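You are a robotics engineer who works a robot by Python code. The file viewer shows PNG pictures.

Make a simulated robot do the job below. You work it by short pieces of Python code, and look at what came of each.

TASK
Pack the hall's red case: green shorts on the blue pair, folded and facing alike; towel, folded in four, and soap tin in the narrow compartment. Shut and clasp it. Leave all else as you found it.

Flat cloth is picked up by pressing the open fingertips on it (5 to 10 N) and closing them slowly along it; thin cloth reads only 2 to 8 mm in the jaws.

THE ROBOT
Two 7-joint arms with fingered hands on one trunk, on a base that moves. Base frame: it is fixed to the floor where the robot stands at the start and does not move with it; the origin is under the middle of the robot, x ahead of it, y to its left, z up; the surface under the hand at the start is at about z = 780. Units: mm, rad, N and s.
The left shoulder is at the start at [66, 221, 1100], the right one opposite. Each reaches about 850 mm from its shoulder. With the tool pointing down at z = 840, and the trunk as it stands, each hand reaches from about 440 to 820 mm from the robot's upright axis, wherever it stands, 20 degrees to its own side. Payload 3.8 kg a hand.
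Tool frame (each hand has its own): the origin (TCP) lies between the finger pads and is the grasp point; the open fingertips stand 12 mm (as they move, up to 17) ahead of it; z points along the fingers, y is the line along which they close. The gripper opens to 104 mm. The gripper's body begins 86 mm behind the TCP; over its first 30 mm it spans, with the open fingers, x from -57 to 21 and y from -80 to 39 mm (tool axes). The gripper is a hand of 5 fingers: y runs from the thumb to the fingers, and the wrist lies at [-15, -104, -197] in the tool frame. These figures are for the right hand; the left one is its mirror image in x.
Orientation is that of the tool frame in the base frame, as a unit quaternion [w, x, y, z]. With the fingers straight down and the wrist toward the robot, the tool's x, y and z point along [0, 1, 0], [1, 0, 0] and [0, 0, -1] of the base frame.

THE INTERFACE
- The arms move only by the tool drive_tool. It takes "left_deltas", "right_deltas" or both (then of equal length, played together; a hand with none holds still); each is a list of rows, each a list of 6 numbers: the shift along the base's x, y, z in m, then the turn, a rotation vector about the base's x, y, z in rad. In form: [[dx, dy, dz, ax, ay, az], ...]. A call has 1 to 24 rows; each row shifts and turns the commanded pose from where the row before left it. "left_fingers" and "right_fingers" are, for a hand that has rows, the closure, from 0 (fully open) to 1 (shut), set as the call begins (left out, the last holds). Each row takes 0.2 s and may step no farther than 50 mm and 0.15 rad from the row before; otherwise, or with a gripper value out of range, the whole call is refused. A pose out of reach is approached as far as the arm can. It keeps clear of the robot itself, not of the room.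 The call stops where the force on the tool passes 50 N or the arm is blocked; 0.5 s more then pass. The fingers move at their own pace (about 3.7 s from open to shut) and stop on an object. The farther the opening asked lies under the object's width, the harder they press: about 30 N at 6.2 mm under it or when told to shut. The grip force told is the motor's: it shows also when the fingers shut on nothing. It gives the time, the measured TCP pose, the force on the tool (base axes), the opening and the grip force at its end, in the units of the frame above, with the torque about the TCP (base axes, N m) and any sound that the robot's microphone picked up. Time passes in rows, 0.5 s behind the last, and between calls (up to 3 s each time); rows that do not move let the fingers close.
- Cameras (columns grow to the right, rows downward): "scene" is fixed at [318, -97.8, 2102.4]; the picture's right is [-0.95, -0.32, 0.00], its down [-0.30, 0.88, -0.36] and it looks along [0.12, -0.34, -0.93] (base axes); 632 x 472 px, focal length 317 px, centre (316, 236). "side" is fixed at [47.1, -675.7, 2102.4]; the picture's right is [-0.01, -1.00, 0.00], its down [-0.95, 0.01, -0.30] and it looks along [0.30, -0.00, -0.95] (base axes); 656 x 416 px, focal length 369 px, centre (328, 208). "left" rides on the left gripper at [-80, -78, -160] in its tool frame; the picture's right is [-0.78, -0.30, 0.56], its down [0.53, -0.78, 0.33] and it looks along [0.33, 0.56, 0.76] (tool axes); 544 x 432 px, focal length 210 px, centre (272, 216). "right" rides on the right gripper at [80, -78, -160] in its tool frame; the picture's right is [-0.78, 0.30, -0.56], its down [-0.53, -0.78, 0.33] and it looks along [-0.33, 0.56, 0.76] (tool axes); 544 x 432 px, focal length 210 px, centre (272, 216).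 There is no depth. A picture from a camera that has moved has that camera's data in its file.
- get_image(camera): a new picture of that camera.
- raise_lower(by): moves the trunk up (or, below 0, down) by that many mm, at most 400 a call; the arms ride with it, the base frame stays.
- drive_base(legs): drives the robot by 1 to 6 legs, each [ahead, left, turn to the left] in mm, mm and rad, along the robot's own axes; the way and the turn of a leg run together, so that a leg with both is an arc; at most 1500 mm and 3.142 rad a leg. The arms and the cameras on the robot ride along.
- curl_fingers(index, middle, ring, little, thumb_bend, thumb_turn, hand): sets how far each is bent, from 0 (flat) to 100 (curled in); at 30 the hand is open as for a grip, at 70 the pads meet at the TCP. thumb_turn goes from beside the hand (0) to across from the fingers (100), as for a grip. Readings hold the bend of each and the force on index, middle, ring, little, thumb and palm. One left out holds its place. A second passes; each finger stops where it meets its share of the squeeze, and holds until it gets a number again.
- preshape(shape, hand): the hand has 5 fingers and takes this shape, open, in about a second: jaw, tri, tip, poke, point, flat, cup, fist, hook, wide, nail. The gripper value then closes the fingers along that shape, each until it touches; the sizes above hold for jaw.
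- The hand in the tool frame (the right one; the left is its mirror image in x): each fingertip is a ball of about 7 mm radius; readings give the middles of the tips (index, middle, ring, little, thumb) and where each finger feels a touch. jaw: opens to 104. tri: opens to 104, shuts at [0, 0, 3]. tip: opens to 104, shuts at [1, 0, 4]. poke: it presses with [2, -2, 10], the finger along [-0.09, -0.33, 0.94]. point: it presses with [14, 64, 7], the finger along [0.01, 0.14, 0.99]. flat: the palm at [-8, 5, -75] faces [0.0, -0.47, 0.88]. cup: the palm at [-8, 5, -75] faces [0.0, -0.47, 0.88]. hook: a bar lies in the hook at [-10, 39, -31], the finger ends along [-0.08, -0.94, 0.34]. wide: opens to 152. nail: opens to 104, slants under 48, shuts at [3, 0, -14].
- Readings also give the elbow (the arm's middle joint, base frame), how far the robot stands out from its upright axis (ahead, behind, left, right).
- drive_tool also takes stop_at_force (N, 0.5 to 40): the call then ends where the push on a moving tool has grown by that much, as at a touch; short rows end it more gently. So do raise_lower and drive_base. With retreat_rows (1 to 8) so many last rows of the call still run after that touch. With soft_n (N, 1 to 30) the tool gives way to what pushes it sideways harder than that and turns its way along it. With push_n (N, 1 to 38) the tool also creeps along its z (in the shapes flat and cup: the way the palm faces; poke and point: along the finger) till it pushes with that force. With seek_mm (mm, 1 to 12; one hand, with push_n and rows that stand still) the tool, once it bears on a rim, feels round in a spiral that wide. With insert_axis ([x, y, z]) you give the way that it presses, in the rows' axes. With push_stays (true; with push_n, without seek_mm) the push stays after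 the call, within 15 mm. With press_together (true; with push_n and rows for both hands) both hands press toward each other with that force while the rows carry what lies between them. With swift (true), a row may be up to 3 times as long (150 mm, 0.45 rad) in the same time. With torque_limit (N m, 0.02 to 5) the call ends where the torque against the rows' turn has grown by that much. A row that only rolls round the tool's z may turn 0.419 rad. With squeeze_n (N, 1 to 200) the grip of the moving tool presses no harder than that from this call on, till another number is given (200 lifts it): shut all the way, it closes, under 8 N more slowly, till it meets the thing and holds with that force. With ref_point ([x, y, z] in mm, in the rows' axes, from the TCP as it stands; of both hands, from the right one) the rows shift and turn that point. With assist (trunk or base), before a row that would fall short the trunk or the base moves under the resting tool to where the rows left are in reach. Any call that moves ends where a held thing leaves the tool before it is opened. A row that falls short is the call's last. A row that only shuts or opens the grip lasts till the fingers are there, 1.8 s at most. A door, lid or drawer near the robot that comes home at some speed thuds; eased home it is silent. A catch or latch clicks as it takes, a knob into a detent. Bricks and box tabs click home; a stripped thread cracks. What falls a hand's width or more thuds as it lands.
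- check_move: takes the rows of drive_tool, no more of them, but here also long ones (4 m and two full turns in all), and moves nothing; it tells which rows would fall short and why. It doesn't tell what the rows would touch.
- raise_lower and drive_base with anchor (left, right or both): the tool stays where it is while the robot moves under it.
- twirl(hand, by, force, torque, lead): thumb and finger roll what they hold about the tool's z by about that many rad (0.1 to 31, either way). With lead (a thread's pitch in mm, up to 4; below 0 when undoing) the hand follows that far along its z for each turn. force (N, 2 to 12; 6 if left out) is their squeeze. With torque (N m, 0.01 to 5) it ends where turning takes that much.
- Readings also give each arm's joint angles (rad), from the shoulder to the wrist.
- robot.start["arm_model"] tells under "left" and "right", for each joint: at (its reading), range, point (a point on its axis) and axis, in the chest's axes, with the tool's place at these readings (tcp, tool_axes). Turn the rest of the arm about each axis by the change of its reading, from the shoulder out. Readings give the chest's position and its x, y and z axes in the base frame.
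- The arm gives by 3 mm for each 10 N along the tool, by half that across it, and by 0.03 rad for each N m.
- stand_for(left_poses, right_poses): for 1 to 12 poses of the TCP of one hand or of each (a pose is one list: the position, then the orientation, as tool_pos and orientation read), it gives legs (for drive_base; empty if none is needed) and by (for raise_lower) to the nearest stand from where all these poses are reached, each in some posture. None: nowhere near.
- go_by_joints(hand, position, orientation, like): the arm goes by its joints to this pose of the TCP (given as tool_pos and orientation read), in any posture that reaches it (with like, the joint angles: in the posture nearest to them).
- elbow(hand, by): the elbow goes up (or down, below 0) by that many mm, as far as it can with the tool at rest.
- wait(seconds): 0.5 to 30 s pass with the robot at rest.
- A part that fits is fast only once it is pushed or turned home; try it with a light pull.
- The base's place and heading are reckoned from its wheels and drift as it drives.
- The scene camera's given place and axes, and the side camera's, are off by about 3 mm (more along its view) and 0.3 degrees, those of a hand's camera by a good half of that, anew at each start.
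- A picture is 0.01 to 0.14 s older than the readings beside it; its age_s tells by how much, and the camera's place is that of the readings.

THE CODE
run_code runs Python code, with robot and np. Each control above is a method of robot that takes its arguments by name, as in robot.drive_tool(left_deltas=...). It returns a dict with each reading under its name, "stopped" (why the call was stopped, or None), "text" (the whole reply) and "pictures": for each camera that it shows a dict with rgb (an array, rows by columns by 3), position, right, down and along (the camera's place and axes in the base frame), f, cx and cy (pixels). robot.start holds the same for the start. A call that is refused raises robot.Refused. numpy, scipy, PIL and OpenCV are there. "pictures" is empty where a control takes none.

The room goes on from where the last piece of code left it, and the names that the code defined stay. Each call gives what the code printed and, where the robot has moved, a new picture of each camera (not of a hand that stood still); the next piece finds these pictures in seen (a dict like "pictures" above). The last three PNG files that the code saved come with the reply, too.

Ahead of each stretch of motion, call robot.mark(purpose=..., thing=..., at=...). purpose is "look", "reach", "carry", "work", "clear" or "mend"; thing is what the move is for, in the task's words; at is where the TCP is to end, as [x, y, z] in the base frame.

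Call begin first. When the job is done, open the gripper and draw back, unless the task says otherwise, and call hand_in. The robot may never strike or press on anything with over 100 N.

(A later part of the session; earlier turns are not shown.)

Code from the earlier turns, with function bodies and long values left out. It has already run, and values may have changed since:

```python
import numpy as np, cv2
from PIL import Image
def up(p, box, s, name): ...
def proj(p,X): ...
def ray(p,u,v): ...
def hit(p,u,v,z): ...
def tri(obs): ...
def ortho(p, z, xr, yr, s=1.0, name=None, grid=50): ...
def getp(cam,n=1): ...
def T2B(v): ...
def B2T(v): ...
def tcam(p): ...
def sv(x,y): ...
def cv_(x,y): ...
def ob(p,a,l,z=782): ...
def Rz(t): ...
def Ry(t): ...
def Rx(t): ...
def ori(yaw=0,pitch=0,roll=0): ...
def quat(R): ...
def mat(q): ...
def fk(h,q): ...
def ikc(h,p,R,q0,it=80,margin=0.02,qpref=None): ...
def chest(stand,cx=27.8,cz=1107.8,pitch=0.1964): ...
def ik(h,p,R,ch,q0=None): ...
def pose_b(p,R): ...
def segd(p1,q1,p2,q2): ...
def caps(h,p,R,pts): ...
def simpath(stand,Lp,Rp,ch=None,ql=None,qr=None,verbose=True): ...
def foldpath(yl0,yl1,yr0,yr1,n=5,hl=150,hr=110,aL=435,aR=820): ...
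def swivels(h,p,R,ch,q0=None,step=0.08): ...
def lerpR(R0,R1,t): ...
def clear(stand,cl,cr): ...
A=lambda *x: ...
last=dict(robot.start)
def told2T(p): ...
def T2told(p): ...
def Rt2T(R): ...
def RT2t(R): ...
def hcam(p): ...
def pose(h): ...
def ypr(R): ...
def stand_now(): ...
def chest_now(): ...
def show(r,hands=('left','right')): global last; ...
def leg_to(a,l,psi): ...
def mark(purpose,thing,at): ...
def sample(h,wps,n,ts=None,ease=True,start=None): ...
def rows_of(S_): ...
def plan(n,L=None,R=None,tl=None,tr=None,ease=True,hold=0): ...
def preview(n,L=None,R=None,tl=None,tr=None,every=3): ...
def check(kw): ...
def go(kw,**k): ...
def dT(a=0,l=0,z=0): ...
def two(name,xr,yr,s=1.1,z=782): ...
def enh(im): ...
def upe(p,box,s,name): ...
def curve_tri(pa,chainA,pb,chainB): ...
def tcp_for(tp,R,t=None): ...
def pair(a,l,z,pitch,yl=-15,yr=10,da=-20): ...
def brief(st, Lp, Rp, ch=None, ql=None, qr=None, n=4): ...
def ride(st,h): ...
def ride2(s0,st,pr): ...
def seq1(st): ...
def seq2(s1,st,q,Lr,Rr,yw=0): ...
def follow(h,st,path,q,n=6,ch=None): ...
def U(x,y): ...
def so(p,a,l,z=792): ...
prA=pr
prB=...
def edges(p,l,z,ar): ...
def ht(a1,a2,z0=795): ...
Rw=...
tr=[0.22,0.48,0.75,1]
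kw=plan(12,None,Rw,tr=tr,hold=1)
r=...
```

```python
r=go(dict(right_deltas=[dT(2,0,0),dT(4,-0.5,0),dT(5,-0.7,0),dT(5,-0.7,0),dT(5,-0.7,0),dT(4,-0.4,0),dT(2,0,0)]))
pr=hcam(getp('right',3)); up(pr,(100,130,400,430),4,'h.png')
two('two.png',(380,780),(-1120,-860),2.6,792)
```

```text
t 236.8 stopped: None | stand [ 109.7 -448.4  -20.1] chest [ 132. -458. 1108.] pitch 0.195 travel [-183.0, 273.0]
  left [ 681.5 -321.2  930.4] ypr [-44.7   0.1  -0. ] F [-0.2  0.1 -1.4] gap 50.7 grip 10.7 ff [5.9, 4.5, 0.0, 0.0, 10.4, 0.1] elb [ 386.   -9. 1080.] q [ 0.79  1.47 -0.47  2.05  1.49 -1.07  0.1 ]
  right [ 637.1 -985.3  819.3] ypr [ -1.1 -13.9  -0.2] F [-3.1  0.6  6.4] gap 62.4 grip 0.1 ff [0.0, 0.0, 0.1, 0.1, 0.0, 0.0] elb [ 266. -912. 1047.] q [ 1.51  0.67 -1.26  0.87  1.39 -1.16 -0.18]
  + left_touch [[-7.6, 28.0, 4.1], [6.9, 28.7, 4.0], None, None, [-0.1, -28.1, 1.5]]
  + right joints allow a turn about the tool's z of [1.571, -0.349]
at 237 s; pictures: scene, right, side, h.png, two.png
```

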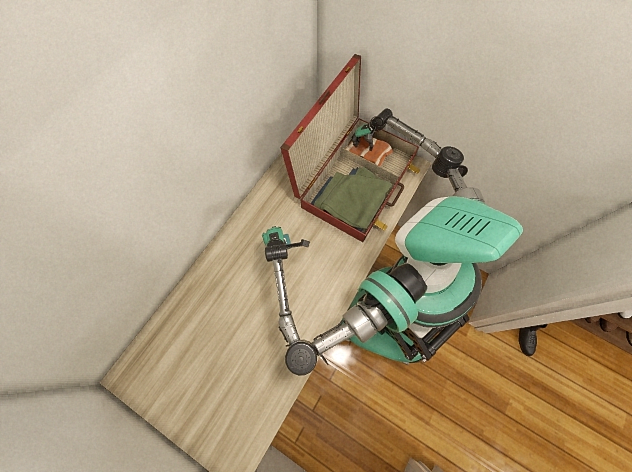

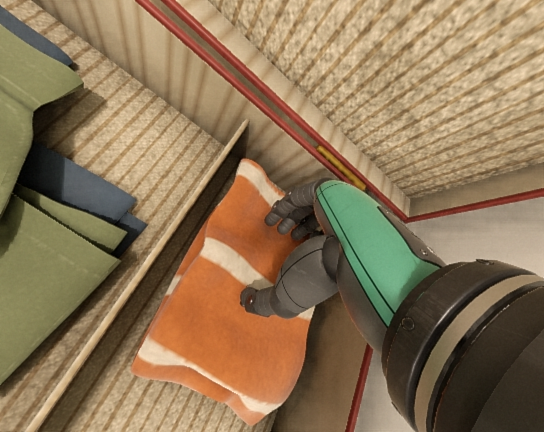

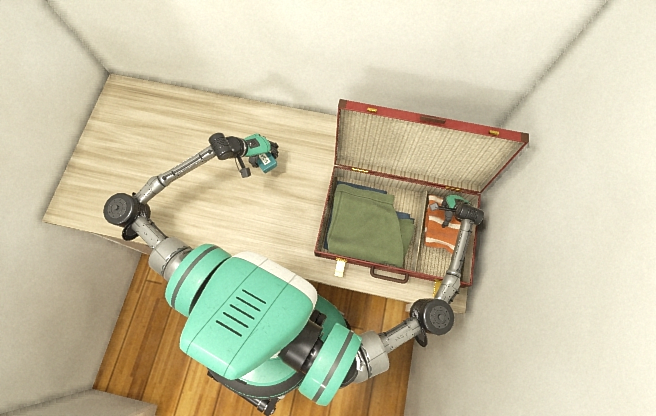

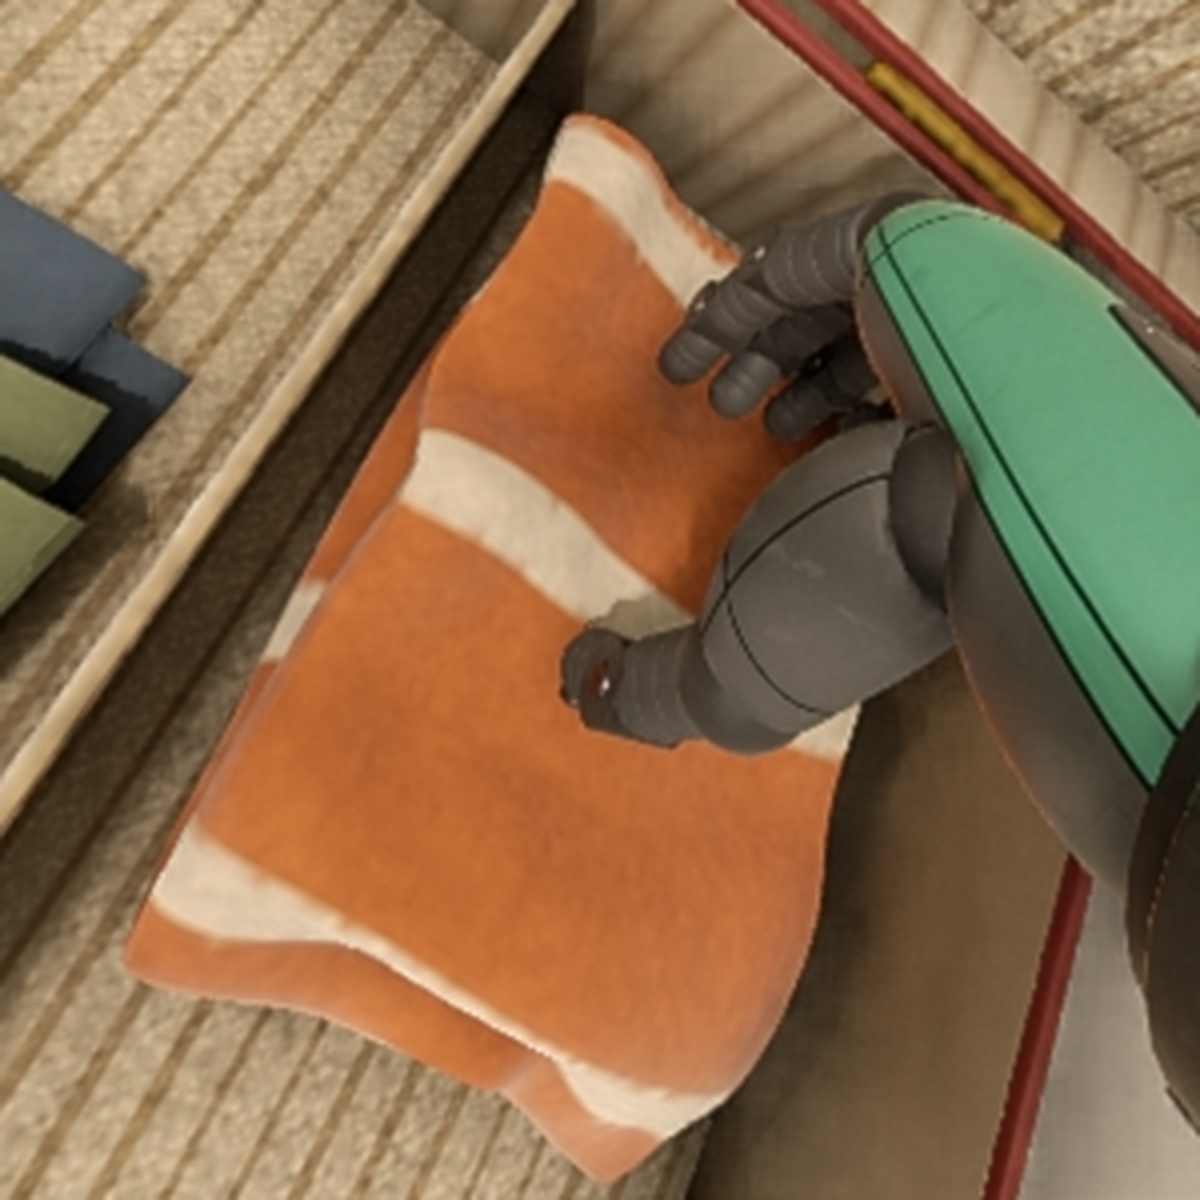

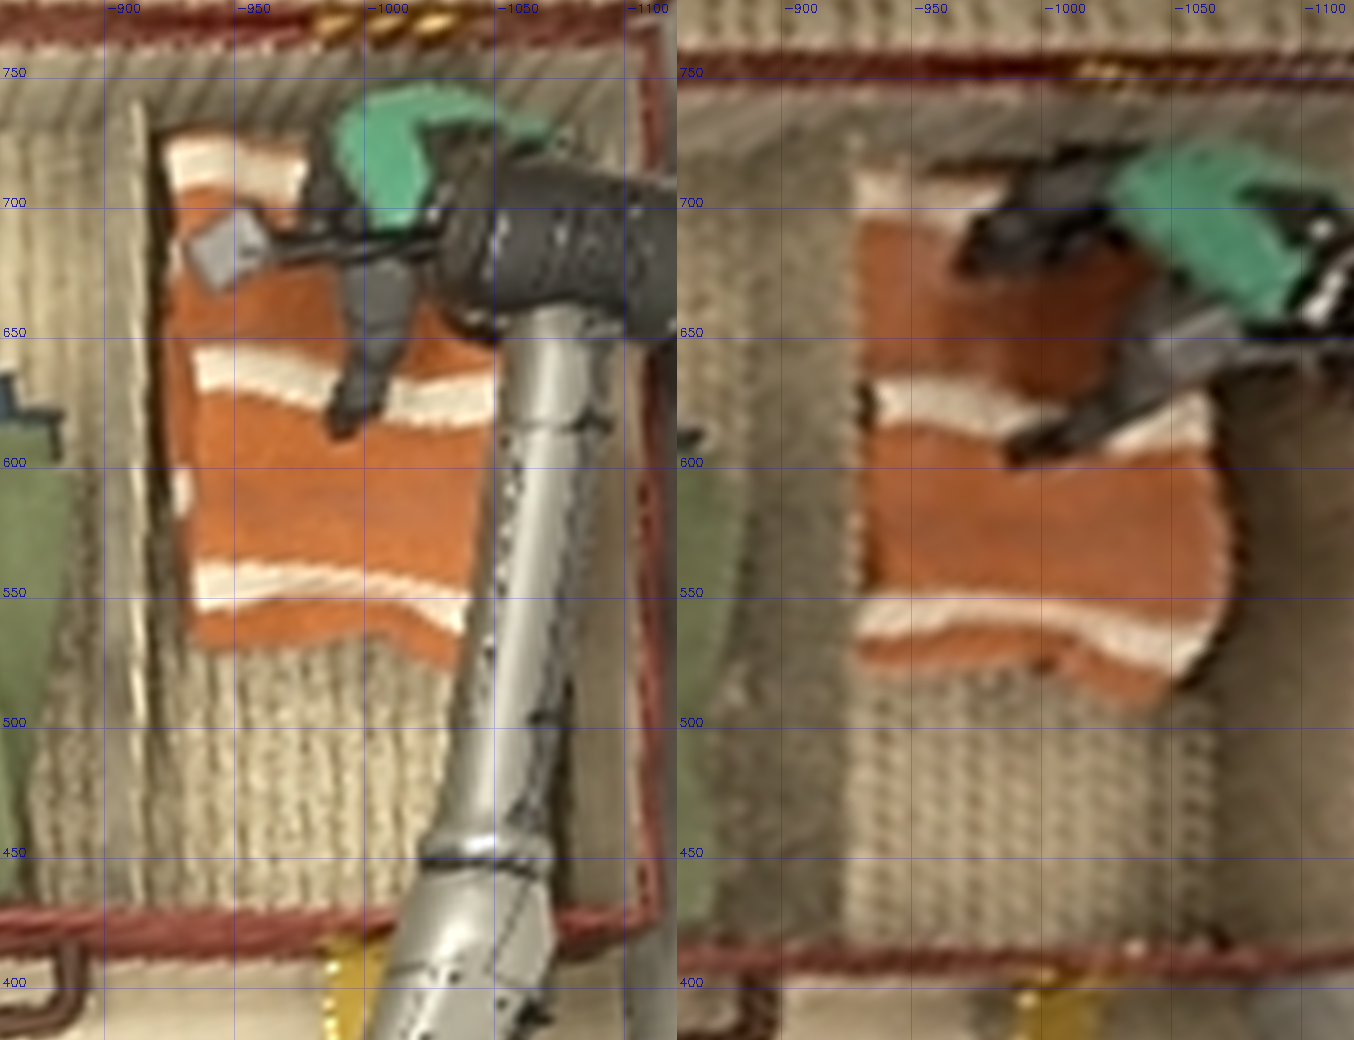

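```python
H=A(739,0,860)
def lidpt(phi,u,n,l=-821):
    f=np.radians(phi); return A(H[0]-u*np.cos(f)+n*np.sin(f),l,H[2]+u*np.sin(f)+n*np.cos(f))
def thumb_pose(p,R,ty=-60): return np.array(p,float)-R@A(0,ty,2.5),R
s1=stand_now()
park=(A(640,-850,1215),ori(0,25,0))
qpark,o=follow('right',s1,[pose('right'),(A(630,-980,900),ori(0,-5,0)),park],np.array(last['right_joint angles']))
print('park',o[-1])
for st in [s1,(105,-468,-27),(100,-460,-28),(105,-475,-25)]:
    l0=ride(st,'left')
    _,ol=follow('left',st,[l0,(A(500,-760,950),ori(-75,0,0)),(A(470,-975,900),ori(-90,0,0)),(A(470,-975,802),ori(-90,0,0))],np.array(last['left_joint angles']))
    print(np.round(st),'L ride',l0[0].round(),'err',round(max(x[0] for x in ol)),'q4',round(ol[-1][2][3],2),'elb',ol[-1][1].round())
    path=[park]+[thumb_pose(lidpt(ph,346,-5),ori(0,pt,0),ty) for ph,pt,ty in [(97,25,-13),(75,32,-13),(55,42,-13),(30,57,-29),(0,70,-29)]]
    path+=[thumb_pose((335,-900,835),ori(0,72,0)),thumb_pose((340,-996,792),ori(0,72,0)),thumb_pose((395,-996,860),ori(0,72,0)),thumb_pose((340,-900,860),ori(10,72,0)),thumb_pose((340,-660,792),ori(25,72,0)),thumb_pose((395,-650,860),ori(25,72,0))]
    q=ik('right',*park,chest(st),qpark)[0]
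    q,o=follow('right',st,path,q)
    for i in range(0,len(o),6):
        p,R_=path[i//6]; w=p+R_@A(-15,-104,-197)
        print('   ',p.round(),'err',round(o[i][0]),'elb',o[i][1].round(),'wall',round(min(x[1][1] for x in o[max(i-5,0):i+1])+1108-72),'wr-axis',round(np.hypot(w[0]-st[0],w[1]-st[1])),o[i][2].round(2))
```

```text
park (np.float64(0.031234514403060132), array([ 216.53536508, -943.22372033, 1144.35520189]), array([ 1.90455652,  0.86978423, -1.00718818,  1.57618599,  1.29167258, -1.22013389,  0.35095706]))
[ 110. -448.  -20.] L ride [ 681. -321.  930.] err 139 q4 0.68 elb [ 441. -479. 1047.]
    [ 640. -850. 1215.] err 0 elb [ 217. -943. 1144.] wall 93 wr-axis 546 [ 1.9   0.87 -1.01  1.58  1.29 -1.22  0.35]
    [ 787. -821. 1212.] err 0 elb [ 326. -845. 1178.] wall 103 wr-axis 632 [ 2.    0.36 -1.09  0.85  1.22 -1.06  0.13]
    [ 654. -821. 1202.] err 0 elb [ 212. -947. 1129.] wall 89 wr-axis 524 [ 1.84  0.9  -1.03  1.72  1.16 -1.07  0.5 ]
    [ 544. -821. 1151.] err 0 elb [  59. -970. 1107.] wall 64 wr-axis 448 [ 1.61  1.44 -0.96  2.29  1.04 -0.76  0.78]
    [ 451. -821. 1054.] err 58 elb [ -76. -910. 1049.] wall 72 wr-axis 405 [ 2.18  2.   -2.05  2.49 -0.2  -0.11  1.59]
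    [ 401. -821.  883.] err 0 elb [ -37. -939. 1078.] wall 97 wr-axis 394 [ 1.71  1.75 -2.54  2.32  1.31  1.1  -0.45]
    [ 351. -900.  893.] err 0 elb [ -93. -903. 1095.] wall 105 wr-axis 467 [ 1.61  1.99 -2.36  2.17  1.03  1.1  -0.04]
    [ 356. -996.  850.] err 0 elb [ -39. -939. 1081.] wall 97 wr-axis 563 [ 1.68  1.76 -2.45  1.76  1.1   1.29  0.15]
    [ 411. -996.  918.] err 0 elb [ -54. -930. 1084.] wall 100 wr-axis 569 [ 1.74  1.84 -2.23  1.9   1.09  1.    0.2 ]
    [ 356. -897.  918.] err 0 elb [ -97. -899. 1100.] wall 111 wr-axis 503 [ 1.6   2.02 -2.22  2.13  0.84  1.06  0.24]
    [ 355. -653.  850.] err 0 elb [  66. -966. 1049.] wall 70 wr-axis 315 [ 1.42  1.34 -2.55  2.31  1.09  1.26 -0.56]
    [ 410. -643.  918.] err 0 elb [  56. -968. 1067.] wall 68 wr-axis 320 [ 1.59  1.41 -2.43  2.47  1.27  1.02 -0.57]
[ 105 -468  -27] L ride [ 688. -411.  930.] err 13 q4 0.63 elb [ 429. -538. 1043.]
    [ 640. -850. 1215.] err 0 elb [ 209. -945. 1155.] wall 91 wr-axis 534 [ 1.93  0.65 -1.05  1.48  1.26 -1.18  0.36]
    [ 787. -821. 1212.] err 0 elb [ 316. -810. 1197.] wall 104 wr-axis 624 [ 2.06  0.05 -1.09  0.53  1.27 -0.99  0.01]
    [ 654. -821. 1202.] err 0 elb [ 206. -949. 1140.] wall 87 wr-axis 513 [ 1.87  0.68 -1.08  1.61  1.12 -1.04  0.52]
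    [ 544. -821. 1151.] err 0 elb [  74. -989. 1098.] wall 47 wr-axis 434 [ 1.64  1.16 -1.    2.22  0.93 -0.84  0.81]
    [ 451. -821. 1054.] err 46 elb [ -62. -960. 1120.] wall 48 wr-axis 388 [ 0.94  1.68 -0.88  2.49 -0.65 -0.39  2.18]
    [ 401. -821.  883.] err 0 elb [ -51. -961. 1052.] wall 72 wr-axis 376 [ 0.25  1.49 -1.03  2.31 -1.75 -1.04  2.59]
    [ 351. -900.  893.] err 0 elb [ -56. -962. 1121.] wall 73 wr-axis 448 [ 0.22  1.73 -1.06  2.2  -1.83 -1.27  2.9 ]
    [ 356. -996.  850.] err 50 elb [  98. -984. 1141.] wall 52 wr-axis 544 [-0.95  2.19 -0.22  1.82 -1.45 -1.8   2.98]
    [ 411. -996.  918.] err 47 elb [  83. -976. 1184.] wall 53 wr-axis 550 [-0.68  2.19 -0.22  1.99 -1.36 -1.57  2.98]
    [ 356. -897.  918.] err 18 elb [  69. -974. 1193.] wall 58 wr-axis 484 [-0.59  2.18 -0.42  2.17 -1.67 -1.66  2.98]
    [ 355. -653.  850.] err 50 elb [ 206. -950. 1130.] wall 49 wr-axis 297 [-1.13  2.55  0.05  2.39 -1.58 -1.67  2.51]
    [ 410. -643.  918.] err 0 elb [ 209. -947. 1143.] wall 86 wr-axis 303 [-1.08  2.54  0.26  2.43 -1.41 -1.59  2.49]
[ 100 -460  -28] L ride [ 684. -413.  930.] err 17 q4 0.6 elb [ 423. -535. 1043.]
    [ 640. -850. 1215.] err 0 elb [ 204. -933. 1156.] wall 103 wr-axis 544 [ 1.93  0.62 -1.05  1.42  1.27 -1.17  0.32]
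    [ 787. -821. 1212.] err 1 elb [ 316. -757. 1216.] wall 116 wr-axis 633 [ 2.13 -0.12 -1.04  0.19  1.34 -0.94 -0.19]
    [ 654. -821. 1202.] err 0 elb [ 200. -938. 1141.] wall 98 wr-axis 522 [ 1.88  0.64 -1.09  1.56  1.14 -1.02  0.48]
    [ 544. -821. 1151.] err 0 elb [  69. -980. 1096.] wall 56 wr-axis 444 [ 1.63  1.12 -1.01  2.18  0.94 -0.82  0.78]
    [ 451. -821. 1054.] err 31 elb [ -69. -952. 1112.] wall 56 wr-axis 397 [ 0.96  1.64 -0.89  2.49 -0.56 -0.4   2.07]
    [ 401. -821.  883.] err 0 elb [ -59. -952. 1048.] wall 82 wr-axis 384 [ 0.41  1.47 -1.14  2.28 -1.74 -1.01  2.61]
    [ 351. -900.  893.] err 0 elb [ -74. -950. 1110.] wall 83 wr-axis 456 [ 0.38  1.69 -1.17  2.17 -1.86 -1.2   2.94]
    [ 356. -996.  850.] err 65 elb [  75. -976. 1143.] wall 60 wr-axis 552 [-0.92  2.16 -0.19  1.79 -1.46 -1.73  2.98]
    [ 411. -996.  918.] err 51 elb [  62. -969. 1181.] wall 61 wr-axis 559 [-0.67  2.16 -0.18  1.94 -1.39 -1.51  2.98]
    [ 356. -897.  918.] err 29 elb [  27. -969. 1175.] wall 67 wr-axis 492 [-0.55  2.06 -0.35  2.15 -1.73 -1.52  2.98]
    [ 355. -653.  850.] err 45 elb [ 193. -944. 1130.] wall 56 wr-axis 306 [-1.13  2.55  0.06  2.36 -1.58 -1.66  2.54]
    [ 410. -643.  918.] err 0 elb [ 196. -940. 1148.] wall 93 wr-axis 312 [-1.07  2.55  0.26  2.4  -1.41 -1.57  2.53]
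[ 105 -475  -25] L ride [ 686. -397.  930.] err 29 q4 0.65 elb [ 429. -532. 1030.]
    [ 640. -850. 1215.] err 0 elb [ 214. -955. 1153.] wall 81 wr-axis 529 [ 1.93  0.7  -1.04  1.52  1.25 -1.2   0.39]
    [ 787. -821. 1212.] err 0 elb [ 319. -835. 1190.] wall 93 wr-axis 620 [ 2.03  0.14 -1.1   0.67  1.23 -1.01  0.1 ]
    [ 654. -821. 1202.] err 0 elb [ 211. -959. 1139.] wall 77 wr-axis 508 [ 1.87  0.72 -1.08  1.66  1.11 -1.06  0.55]
    [ 544. -821. 1151.] err 0 elb [  78. -997. 1100.] wall 39 wr-axis 428 [ 1.64  1.2  -1.    2.26  0.92 -0.86  0.84]
    [ 451. -821. 1054.] err 59 elb [ -55. -967. 1126.] wall 40 wr-axis 382 [ 1.03  1.72 -0.99  2.49 -0.74 -0.39  2.27]
    [ 401. -821.  883.] err 0 elb [ -37. -973. 1060.] wall 59 wr-axis 369 [ 0.15  1.52 -0.97  2.33 -1.73 -1.09  2.56]
    [ 351. -900.  893.] err 0 elb [ -35. -975. 1133.] wall 60 wr-axis 441 [ 0.12  1.77 -1.02  2.22 -1.8  -1.35  2.86]
    [ 356. -996.  850.] err 38 elb [  89. -995. 1133.] wall 41 wr-axis 537 [-0.94  2.09 -0.21  1.85 -1.51 -1.75  2.98]
    [ 411. -996.  918.] err 48 elb [  75. -989. 1171.] wall 42 wr-axis 543 [-0.65  2.09 -0.21  2.   -1.44 -1.51  2.98]
    [ 356. -897.  918.] err 2 elb [ 122. -972. 1207.] wall 47 wr-axis 477 [-0.65  2.33 -0.49  2.19 -1.57 -1.83  2.98]
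    [ 355. -653.  850.] err 54 elb [ 222. -954. 1130.] wall 48 wr-axis 290 [-1.13  2.55  0.02  2.41 -1.57 -1.7   2.48]
    [ 410. -643.  918.] err 0 elb [ 226. -950. 1141.] wall 83 wr-axis 297 [-1.09  2.55  0.24  2.45 -1.4  -1.63  2.45]
at 237 s; pictures: none, as the robot has not moved
```

```python
print([k for k in robot.start.keys()])
for st in [(105,-470,-31),(105,-465,-34),(100,-480,-32),(95,-460,-37)]:
    l0=ride(st,'left')
    _,ol=follow('left',st,[l0,(A(520,-760,940),ori(-75,0,0)),(A(470,-975,900),ori(-90,0,0)),(A(470,-975,802),ori(-90,0,0))],np.array(last['left_joint angles']))
    print(np.round(st),'L ride',l0[0].round(),'err',round(max(x[0] for x in ol)),'q',ol[-1][2].round(2),'elb',ol[-1][1].round())
def lidpath(yawc=25,pc=60):
    path=[thumb_pose(lidpt(ph,346,-5),ori(0,pt,0),ty) for ph,pt,ty in [(97,25,-13),(75,32,-13),(55,42,-13),(42,48,-22),(30,53,-29),(15,57,-40),(0,60,-45)]]
    path+=[thumb_pose((340,-880,850),ori(0,pc,0),-40),thumb_pose((340,-996,792),ori(0,pc,0),-40),thumb_pose((395,-996,860),ori(0,pc,0),-40),thumb_pose((340,-900,860),ori(yawc/2,pc,0),-40),thumb_pose((340,-660,792),ori(yawc,pc,0),-40),thumb_pose((395,-650,860),ori(yawc,pc,0),-40)]
    return path
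for st,dz in [((105,-465,-34),150),((105,-465,-34),230)]:
    ch=chest(st,cz=1108+dz)
    pk=(A(600,-850,1080),ori(0,15,0))
    q=ik('right',*pk,chest(st),qpark)[0]
    path=[(pk[0]+A(0,0,dz),pk[1])]+lidpath()
    q,o=follow('right',st,path,q,ch=ch); print(st,dz)
    for i in range(0,len(o),6):
        p,R_=path[i//6]; w=p+R_@A(-15,-104,-197)
        print('   ',p.round(),'err',round(max(x[0] for x in o[max(i-5,0):i+1])),'elb',o[i][1].round(),'wall',round(min(x[1][1] for x in o[max(i-5,0):i+1])+1108-72),'wr-axis',round(np.hypot(w[0]-st[0],w[1]-st[1])),o[i][2].round(2))
```

```text
['stopped', 'text', 'time_s', 'left_tool_pos', 'left_orientation', 'left_wrist_force', 'left_wrist_torque', 'left_finger_gap', 'left_gripper_force', 'left_shape', 'left_bend', 'left_finger forces', 'left_fingertips', 'left_joint angles', 'left_elbow', 'right_tool_pos', 'right_orientation', 'right_wrist_force', 'right_wrist_torque', 'right_finger_gap', 'right_gripper_force', 'right_shape', 'right_bend', 'right_finger forces', 'right_fingertips', 'right_joint angles', 'right_elbow', 'trunk travel left (down, up)', 'robot x, y, heading', 'stands out', 'chest position', 'chest axes', 'pictures', 'arm_model']
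[ 105 -470  -31] L ride [ 690. -453.  930.] err 0 q [ 1.35 -0.33 -1.11  0.71  0.94 -0.98 -0.12] elb [ 429. -546. 1003.]
[ 105 -465  -34] L ride [ 691. -479.  930.] err 0 q [ 1.33 -0.25 -1.11  0.79  0.92 -0.99 -0.08] elb [ 441. -544.  996.]
[ 100 -480  -32] L ride [ 686. -474.  930.] err 0 q [ 1.32 -0.24 -1.12  0.83  0.93 -1.01 -0.08] elb [ 440. -544.  992.]
[  95 -460  -37] L ride [ 679. -505.  930.] err 0 q [ 1.33 -0.18 -1.08  0.82  0.92 -1.   -0.07] elb [ 443. -544.  993.]
(105, -465, -34) 150
    [ 600. -850. 1230.] err 0 elb [ 160. -952. 1261.] wall 84 wr-axis 527 [ 1.76  0.64 -1.15  1.62  1.25 -1.14  0.39]
    [ 787. -821. 1212.] err 0 elb [ 289. -834. 1266.] wall 95 wr-axis 626 [ 1.78  0.03 -1.19  0.75  1.18 -0.76  0.12]
    [ 654. -821. 1202.] err 0 elb [ 165. -948. 1222.] wall 88 wr-axis 515 [ 1.61  0.61 -1.2   1.7   0.87 -0.8   0.63]
    [ 544. -821. 1151.] err 0 elb [  38. -970. 1177.] wall 66 wr-axis 437 [ 1.26  1.02 -1.1   2.2   0.41 -0.63  0.97]
    [ 491. -821. 1106.] err 0 elb [ -32. -955. 1157.] wall 68 wr-axis 408 [ 0.85  1.19 -0.93  2.35 -0.1  -0.47  1.3 ]
    [ 452. -821. 1053.] err 0 elb [ -83. -924. 1127.] wall 85 wr-axis 392 [ 0.27  1.19 -0.6   2.35 -0.81 -0.35  1.76]
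    [ 423. -821.  980.] err 0 elb [-116. -870. 1081.] wall 122 wr-axis 383 [-0.1   1.   -0.43  2.2  -1.89 -0.3   2.56]
    [ 413. -821.  895.] err 0 elb [ -94. -872. 1066.] wall 160 wr-axis 381 [ 0.06  0.96 -0.74  1.91 -2.22 -0.59  2.84]
    [ 358. -880.  886.] err 0 elb [-102. -911. 1123.] wall 125 wr-axis 431 [ 0.14  1.2  -0.91  1.84 -2.16 -0.84  2.98]
    [ 358. -996.  828.] err 53 elb [  41. -966. 1163.] wall 67 wr-axis 547 [ 1.4   0.96 -2.55  1.45 -1.57 -1.39  2.98]
    [ 413. -996.  896.] err 50 elb [  38. -975. 1203.] wall 61 wr-axis 553 [ 1.63  1.01 -2.55  1.6  -1.55 -1.21  2.98]
    [ 357. -896.  896.] err 39 elb [   1. -972. 1199.] wall 61 wr-axis 495 [ 1.57  1.13 -2.55  1.76 -1.87 -1.21  2.98]
    [ 356. -652.  828.] err 8 elb [  92. -935. 1106.] wall 64 wr-axis 300 [ 1.2   0.71 -2.44  1.77 -1.8  -1.23  2.62]
    [ 411. -642.  896.] err 0 elb [ 103. -950. 1141.] wall 86 wr-axis 306 [ 1.36  0.74 -2.37  1.96 -1.67 -1.07  2.56]
(105, -465, -34) 230
    [ 600. -850. 1310.] err 0 elb [ 160. -952. 1341.] wall 84 wr-axis 527 [ 1.76  0.64 -1.15  1.62  1.25 -1.14  0.39]
    [ 787. -821. 1212.] err 0 elb [ 282. -845. 1306.] wall 93 wr-axis 626 [ 1.65  0.08 -1.24  0.83  1.1  -0.65  0.19]
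    [ 654. -821. 1202.] err 0 elb [ 155. -945. 1261.] wall 91 wr-axis 515 [ 1.45  0.63 -1.23  1.72  0.68 -0.69  0.7 ]
    [ 544. -821. 1151.] err 0 elb [  28. -954. 1212.] wall 79 wr-axis 437 [ 1.    0.98 -1.06  2.15  0.13 -0.53  1.04]
    [ 491. -821. 1106.] err 0 elb [ -42. -924. 1178.] wall 85 wr-axis 408 [ 0.49  1.04 -0.77  2.22 -0.4  -0.35  1.33]
    [ 452. -821. 1053.] err 0 elb [ -97. -830. 1112.] wall 121 wr-axis 392 [-0.07  0.76 -0.34  2.16 -0.87 -0.03  1.44]
    [ 423. -821.  980.] err 0 elb [ -93. -703. 1067.] wall 233 wr-axis 383 [-0.26  0.31 -0.08  1.95 -0.9   0.45  1.13]
    [ 413. -821.  895.] err 0 elb [ -51. -668. 1051.] wall 344 wr-axis 381 [-0.19  0.12  0.    1.58 -0.81  0.77  0.85]
    [ 358. -880.  886.] err 0 elb [ -71. -696. 1057.] wall 340 wr-axis 431 [-0.2   0.22  0.12  1.5  -0.73  0.91  0.89]
    [ 358. -996.  828.] err 0 elb [  20. -798. 1060.] wall 238 wr-axis 547 [ 0.27  0.34  0.13  0.74 -0.7   1.24  0.79]
    [ 413. -996.  896.] err 0 elb [   4. -786. 1057.] wall 243 wr-axis 553 [ 0.19  0.35  0.09  1.11 -0.73  0.98  0.98]
    [ 357. -896.  896.] err 0 elb [ -61. -755. 1063.] wall 256 wr-axis 495 [-0.07  0.39  0.07  1.37 -0.74  1.08  1.01]
    [ 356. -652.  828.] err 0 elb [ -65. -664. 1056.] wall 298 wr-axis 300 [-0.24  0.16 -0.19  1.39 -0.9   1.09  0.73]
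    [ 411. -642.  896.] err 0 elb [ -65. -667. 1056.] wall 369 wr-axis 306 [-0.23  0.17 -0.28  1.64 -0.99  0.87  0.93]
at 237 s; pictures: none, as the robot has not moved
```

```python
Rw=[(A(634,-984,870),ori(-1,-10,0)),(A(630,-945,1020),ori(0,8,0)),(A(665,-850,1230),ori(0,25,0))]
tr=[0.17,0.5,1]
kw=plan(16,None,Rw,tr=tr); r=check(kw)
preview(16,None,Rw,tr=tr,every=4)
if 'every row is in reach' in r['text']:
    mark('clear','towel',(665,-850,1230))
    r=go(kw)
    two('two.png',(380,780),(-1120,-540),1.6,795)
    prC=hcam(getp('right',4))
```

```text
check: every row is in reach
right fingertips at the last pose, as now bent (base frame): [[490.0, -978.0, 1240.0], [486.0, -994.0, 1239.0], [482.0, -1010.0, 1243.0], [476.0, -1024.0, 1254.0], [420.0, -968.0, 1208.0]]
[ 681. -321.  930.] [ 633. -983.  882.] err 0 0 elb [ 386.   -8. 1079.] [ 238. -932. 1065.] {'arms': (342, 'upper', 'upper'), 'wallL': (419, 'elbow'), 'wallR': (66, 'hand'), 'table': (213, 'elbow'), 'torso': (289, 'elbow')} 
     [ 0.79  1.47 -0.47  2.04  1.49 -1.07  0.1 ] [ 1.56  0.79 -1.22  1.07  1.4  -1.19 -0.1 ]
[ 681. -321.  930.] [ 630. -945. 1020.] err 0 0 elb [ 386.   -8. 1079.] [ 188. -957. 1092.] {'arms': (342, 'upper', 'upper'), 'wallL': (419, 'elbow'), 'wallR': (79, 'elbow'), 'table': (227, 'elbow'), 'torso': (303, 'elbow')} 
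     [ 0.79  1.47 -0.47  2.04  1.49 -1.07  0.1 ] [ 1.65  0.98 -1.11  1.45  1.39 -1.14  0.09]
[ 681. -321.  930.] [ 644. -894. 1147.] err 0 0 elb [ 386.   -8. 1079.] [ 204. -950. 1124.] {'arms': (342, 'upper', 'upper'), 'wallL': (419, 'elbow'), 'wallR': (86, 'elbow'), 'table': (227, 'elbow'), 'torso': (299, 'elbow')} 
     [ 0.79  1.47 -0.47  2.04  1.49 -1.07  0.1 ] [ 1.81  0.92 -1.04  1.52  1.34 -1.17  0.23]
[ 681. -321.  930.] [ 665. -850. 1230.] err 0 0 elb [ 386.   -8. 1079.] [ 239. -928. 1157.] {'arms': (342, 'upper', 'upper'), 'wallL': (419, 'elbow'), 'wallR': (108, 'elbow'), 'table': (227, 'elbow'), 'torso': (285, 'elbow')} 
     [ 0.79  1.47 -0.47  2.04  1.49 -1.07  0.1 ] [ 1.95  0.76 -1.03  1.42  1.28 -1.22  0.3 ]
t 240.5 stopped: None | stand [ 109.7 -448.4  -20.1] chest [ 133. -459. 1109.] pitch 0.195 travel [-183.0, 273.0]
  left [ 682.5 -322.   929.9] ypr [-44.7   0.1  -0. ] F [-0.4 -0.1 -1.5] gap 50.7 grip 11.4 ff [5.3, 4.6, 0.0, 0.0, 9.9, 0.1] elb [ 387.   -9. 1081.] q [ 0.78  1.47 -0.47  2.04  1.49 -1.07  0.1 ]
  right [ 664.9 -850.3 1226.8] ypr [-0.1 24.6  0.3] F [-0.3 -0.2 -0.3] gap 63.6 grip 0.0 ff [0.1, 0.0, 0.0, 0.0, 0.0, 0.0] elb [ 236. -930. 1160.] q [ 1.96  0.78 -1.06  1.43  1.3  -1.2   0.31]
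  + left_touch [[-9.2, 28.1, 3.5], [7.8, 27.6, 3.9], None, None, [0.5, -27.6, 1.6]]
  + right joints allow a turn about the tool's z of [2.094, -1.222]
at 241 s; pictures: scene, right, side, two.png
```

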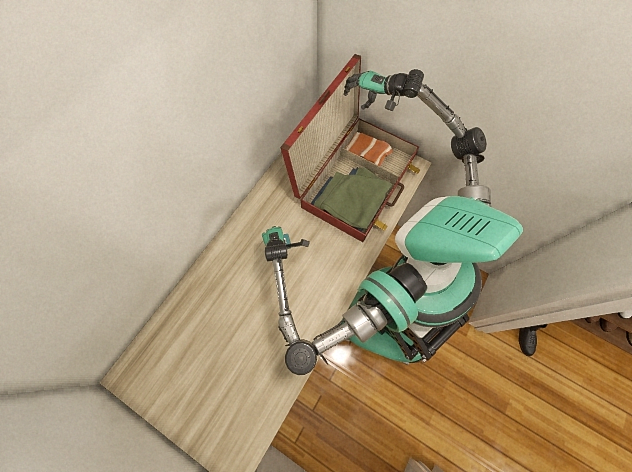

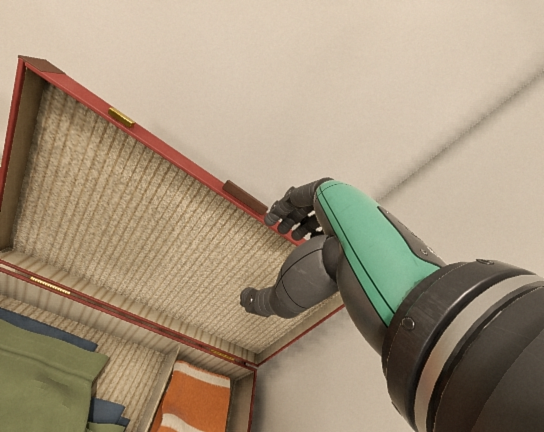

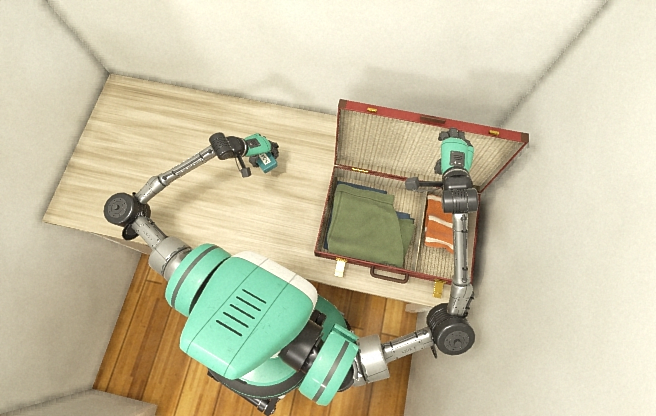

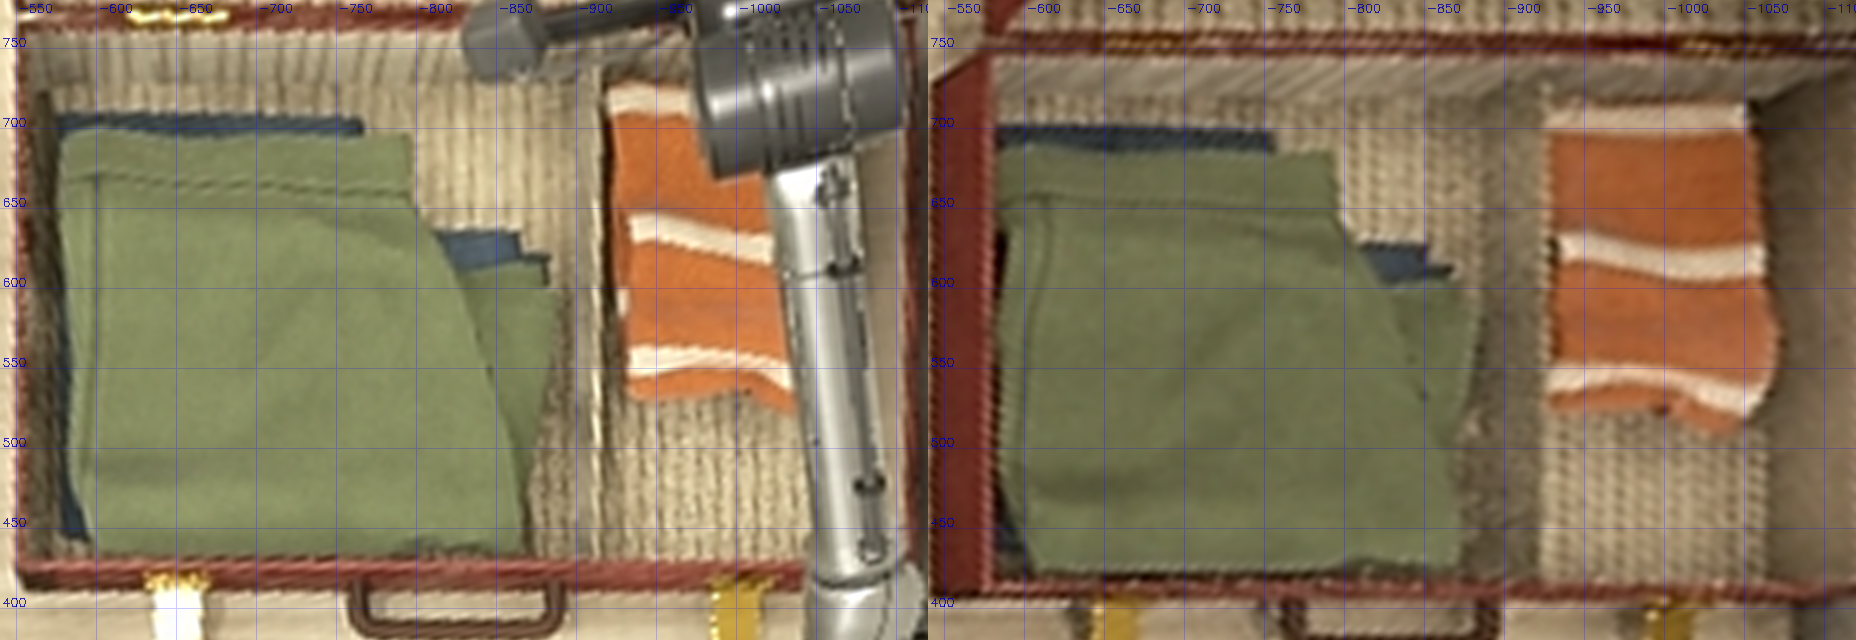

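```python
mark('carry','soap tin',(470,-978,802))
S3=(100,-470,-34)
print(ride(S3,'left')[0])
r=show(robot.drive_base(legs=[leg_to(*S3)],anchor='right'))
Lw=[(A(560,-690,935),ori(-72,0,0)),(A(478,-920,915),ori(-87,0,0)),(A(470,-978,890),ori(-90,0,0))]
tl=[0.4,0.82,1]
kw=plan(18,Lw,None,tl=tl); r=check(kw)
preview(18,Lw,None,tl=tl,every=3)
```

```text
[ 686.30788793 -485.14300348  929.9       ]
t 243.6 stopped: None | stand [  99.7 -477.1  -34.2] chest [ 121. -487. 1108.] pitch 0.196 travel [-183.0, 273.0]
  left [ 687.2 -485.7  930. ] ypr [-58.7   0.1  -0. ] F [-0.3  0.2 -1.7] gap 50.7 grip 11.1 ff [5.4, 4.5, 0.0, 0.0, 10.0, 0.0] elb [ 475. -110. 1080.] q [ 0.78  1.47 -0.47  2.05  1.49 -1.07  0.1 ]
  right [ 666.3 -850.5 1226.5] ypr [ 0.1 24.6 -0. ] F [-0.2 -0.1  0.1] gap 63.6 grip 0.1 ff [0.0, 0.0, 0.0, 0.1, 0.0, 0.0] elb [ 217. -904. 1181.] q [ 2.    0.34 -1.1   1.13  1.31 -1.11  0.22]
  + left_touch [[-9.6, 27.9, 4.2], [8.3, 28.2, 1.7], None, None, [-0.1, -27.7, 1.9]]
check: every row is in reach
left fingertips at the last pose, as now bent (base frame): [[218.0, -1088.0, 886.0], [234.0, -1092.0, 887.0], [259.0, -1060.0, 956.0], [271.0, -1060.0, 961.0], [241.0, -1026.0, 887.0]]
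[ 643. -546.  933.] [ 666. -851. 1226.] err 0 0 elb [ 502. -150. 1031.] [ 217. -903. 1181.] {'arms': (312, 'cam', 'cam'), 'wallL': (561, 'elbow'), 'wallR': (133, 'elbow'), 'table': (179, 'elbow'), 'torso': (230, 'elbow')} 
     [ 0.88  1.23 -0.49  2.13  1.31 -1.26  0.23] [ 2.    0.34 -1.1   1.13  1.31 -1.11  0.23]
[ 587. -636.  935.] [ 666. -851. 1226.] err 0 0 elb [ 534. -238.  988.] [ 217. -903. 1181.] {'arms': (255, 'wrist', 'cam'), 'wallL': (649, 'elbow'), 'wallR': (133, 'elbow'), 'table': (136, 'elbow'), 'torso': (230, 'elbow')} 
     [ 1.05  0.89 -0.66  2.12  1.12 -1.44  0.33] [ 2.    0.34 -1.1   1.13  1.31 -1.11  0.23]
[ 535. -746.  934.] [ 666. -851. 1226.] err 0 0 elb [ 542. -350.  978.] [ 217. -903. 1181.] {'arms': (182, 'wrist', 'cam'), 'wallL': (758, 'upper'), 'wallR': (133, 'elbow'), 'table': (126, 'elbow'), 'torso': (230, 'elbow')} 
     [ 1.21  0.53 -0.86  1.93  0.98 -1.48  0.35] [ 2.    0.34 -1.1   1.13  1.31 -1.11  0.23]
[ 492. -865.  923.] [ 666. -851. 1226.] err 0 0 elb [ 516. -457.  994.] [ 217. -903. 1181.] {'arms': (140, 'cam', 'elbow'), 'wallL': (758, 'upper'), 'wallR': (133, 'elbow'), 'table': (142, 'elbow'), 'torso': (205, 'elbow')} 
     [ 1.34  0.17 -0.99  1.54  0.92 -1.38  0.24] [ 2.    0.34 -1.1   1.13  1.31 -1.11  0.23]
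[ 474. -942.  909.] [ 666. -851. 1226.] err 0 0 elb [ 479. -520. 1016.] [ 217. -903. 1181.] {'arms': (114, 'cam', 'elbow'), 'wallL': (758, 'upper'), 'wallR': (106, 'fing'), 'table': (164, 'elbow'), 'torso': (170, 'elbow')} 
     [ 1.42 -0.08 -1.03  1.15  0.94 -1.25  0.09] [ 2.    0.34 -1.1   1.13  1.31 -1.11  0.23]
[ 470. -978.  890.] [ 666. -851. 1226.] err 0 0 elb [ 450. -551. 1030.] [ 217. -903. 1181.] {'arms': (120, 'cam', 'elbow'), 'wallL': (758, 'upper'), 'wallR': (69, 'fing'), 'table': (178, 'elbow'), 'torso': (146, 'elbow')} 
     [ 1.46 -0.23 -1.04  0.88  0.96 -1.15 -0.04] [ 2.    0.34 -1.1   1.13  1.31 -1.11  0.23]
at 244 s; pictures: scene, left, side
```

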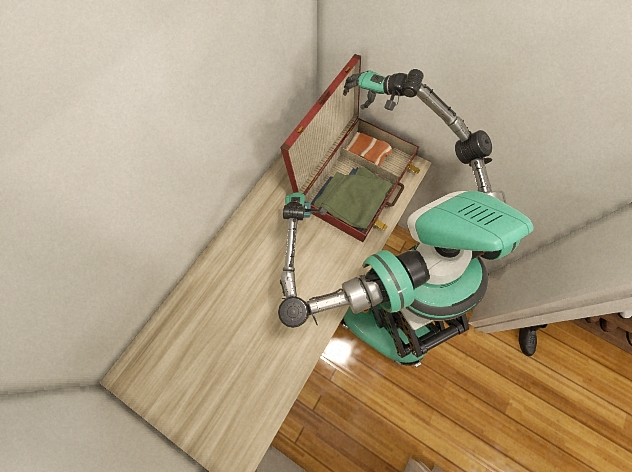

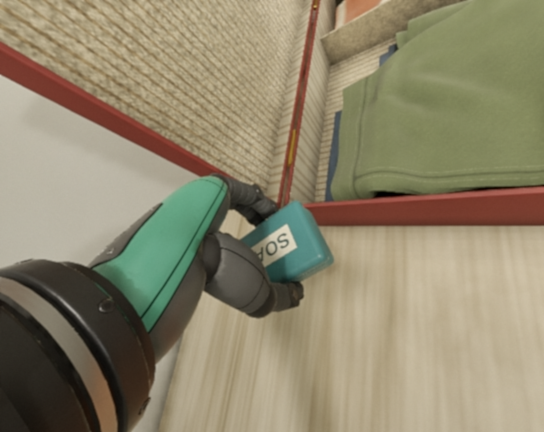

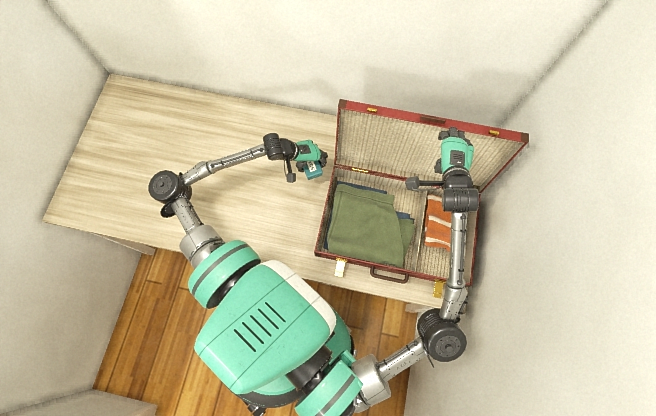

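```python
r=go(kw)
pl=hcam(getp('left',3))
a=ortho(pl,786,(380,620),(-1110,-880),3,None,20); b=ortho(pl,862,(380,620),(-1110,-880),3,None,20); c=ortho(pl,904,(380,620),(-1110,-880),3,None,20)
Image.fromarray(np.hstack([a,b,c])).save('o6.png')
```

```text
t 247.7 stopped: None | stand [  99.7 -477.1  -34.2] chest [ 121. -487. 1109.] pitch 0.196 travel [-183.0, 273.0]
  left [ 469.9 -978.3  890.1] ypr [-90.    0.1   0.1] F [-0.3  0.3 -1.5] gap 50.7 grip 11.1 ff [5.4, 4.6, 0.0, 0.0, 9.9, 0.0] elb [ 463. -546. 1055.] q [ 1.57 -0.18 -1.26  0.88  1.18 -1.06  0.02]
  right [ 666.  -850.9 1226.5] ypr [ 0.1 24.6 -0. ] F [-0.3 -0.2 -0.2] gap 63.6 grip 0.1 ff [0.0, 0.0, 0.0, 0.0, 0.1, 0.0] elb [ 217. -904. 1181.] q [ 2.    0.34 -1.1   1.13  1.31 -1.11  0.22]
  + left_touch [[-8.8, 28.6, 3.7], [7.8, 28.7, 3.1], None, None, [-0.4, -27.9, 1.6]]
  + left joints allow a turn about the tool's z of [0.349, -1.047]
at 248 s; pictures: scene, left, side
```

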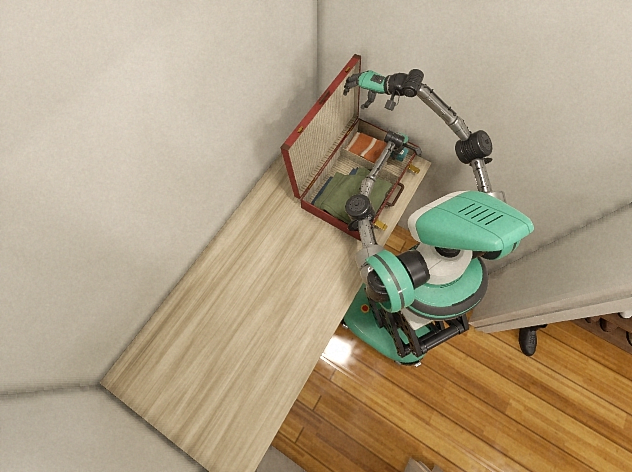

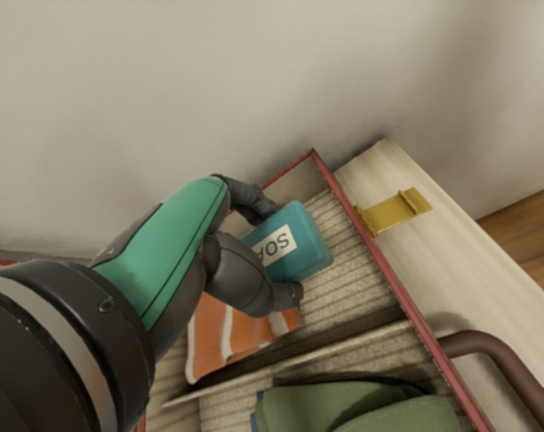

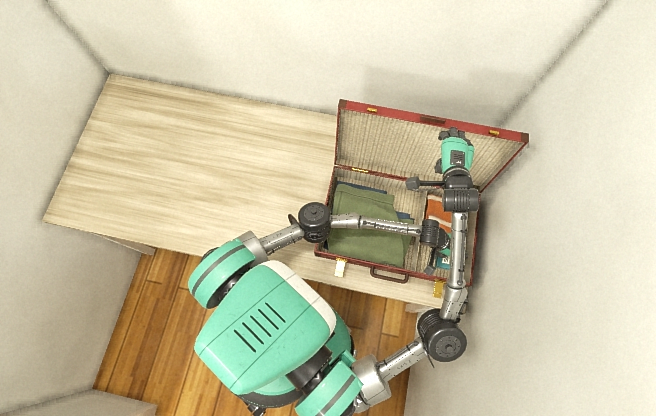

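```python
a=ortho(pl,790,(340,600),(-1110,-880),2.8,None,20); b=ortho(pl,862,(340,600),(-1110,-880),2.8,None,20); c=ortho(pl,904,(340,600),(-1110,-880),2.8,None,20)
Image.fromarray(np.hstack([a,b,c])).save('tin_hover.png')
plD=pl
upe(pl,(330,160,450,260),9,'clasp_top.png')
```

```text
at 248 s; pictures: tin_hover.png, clasp_top.png
```

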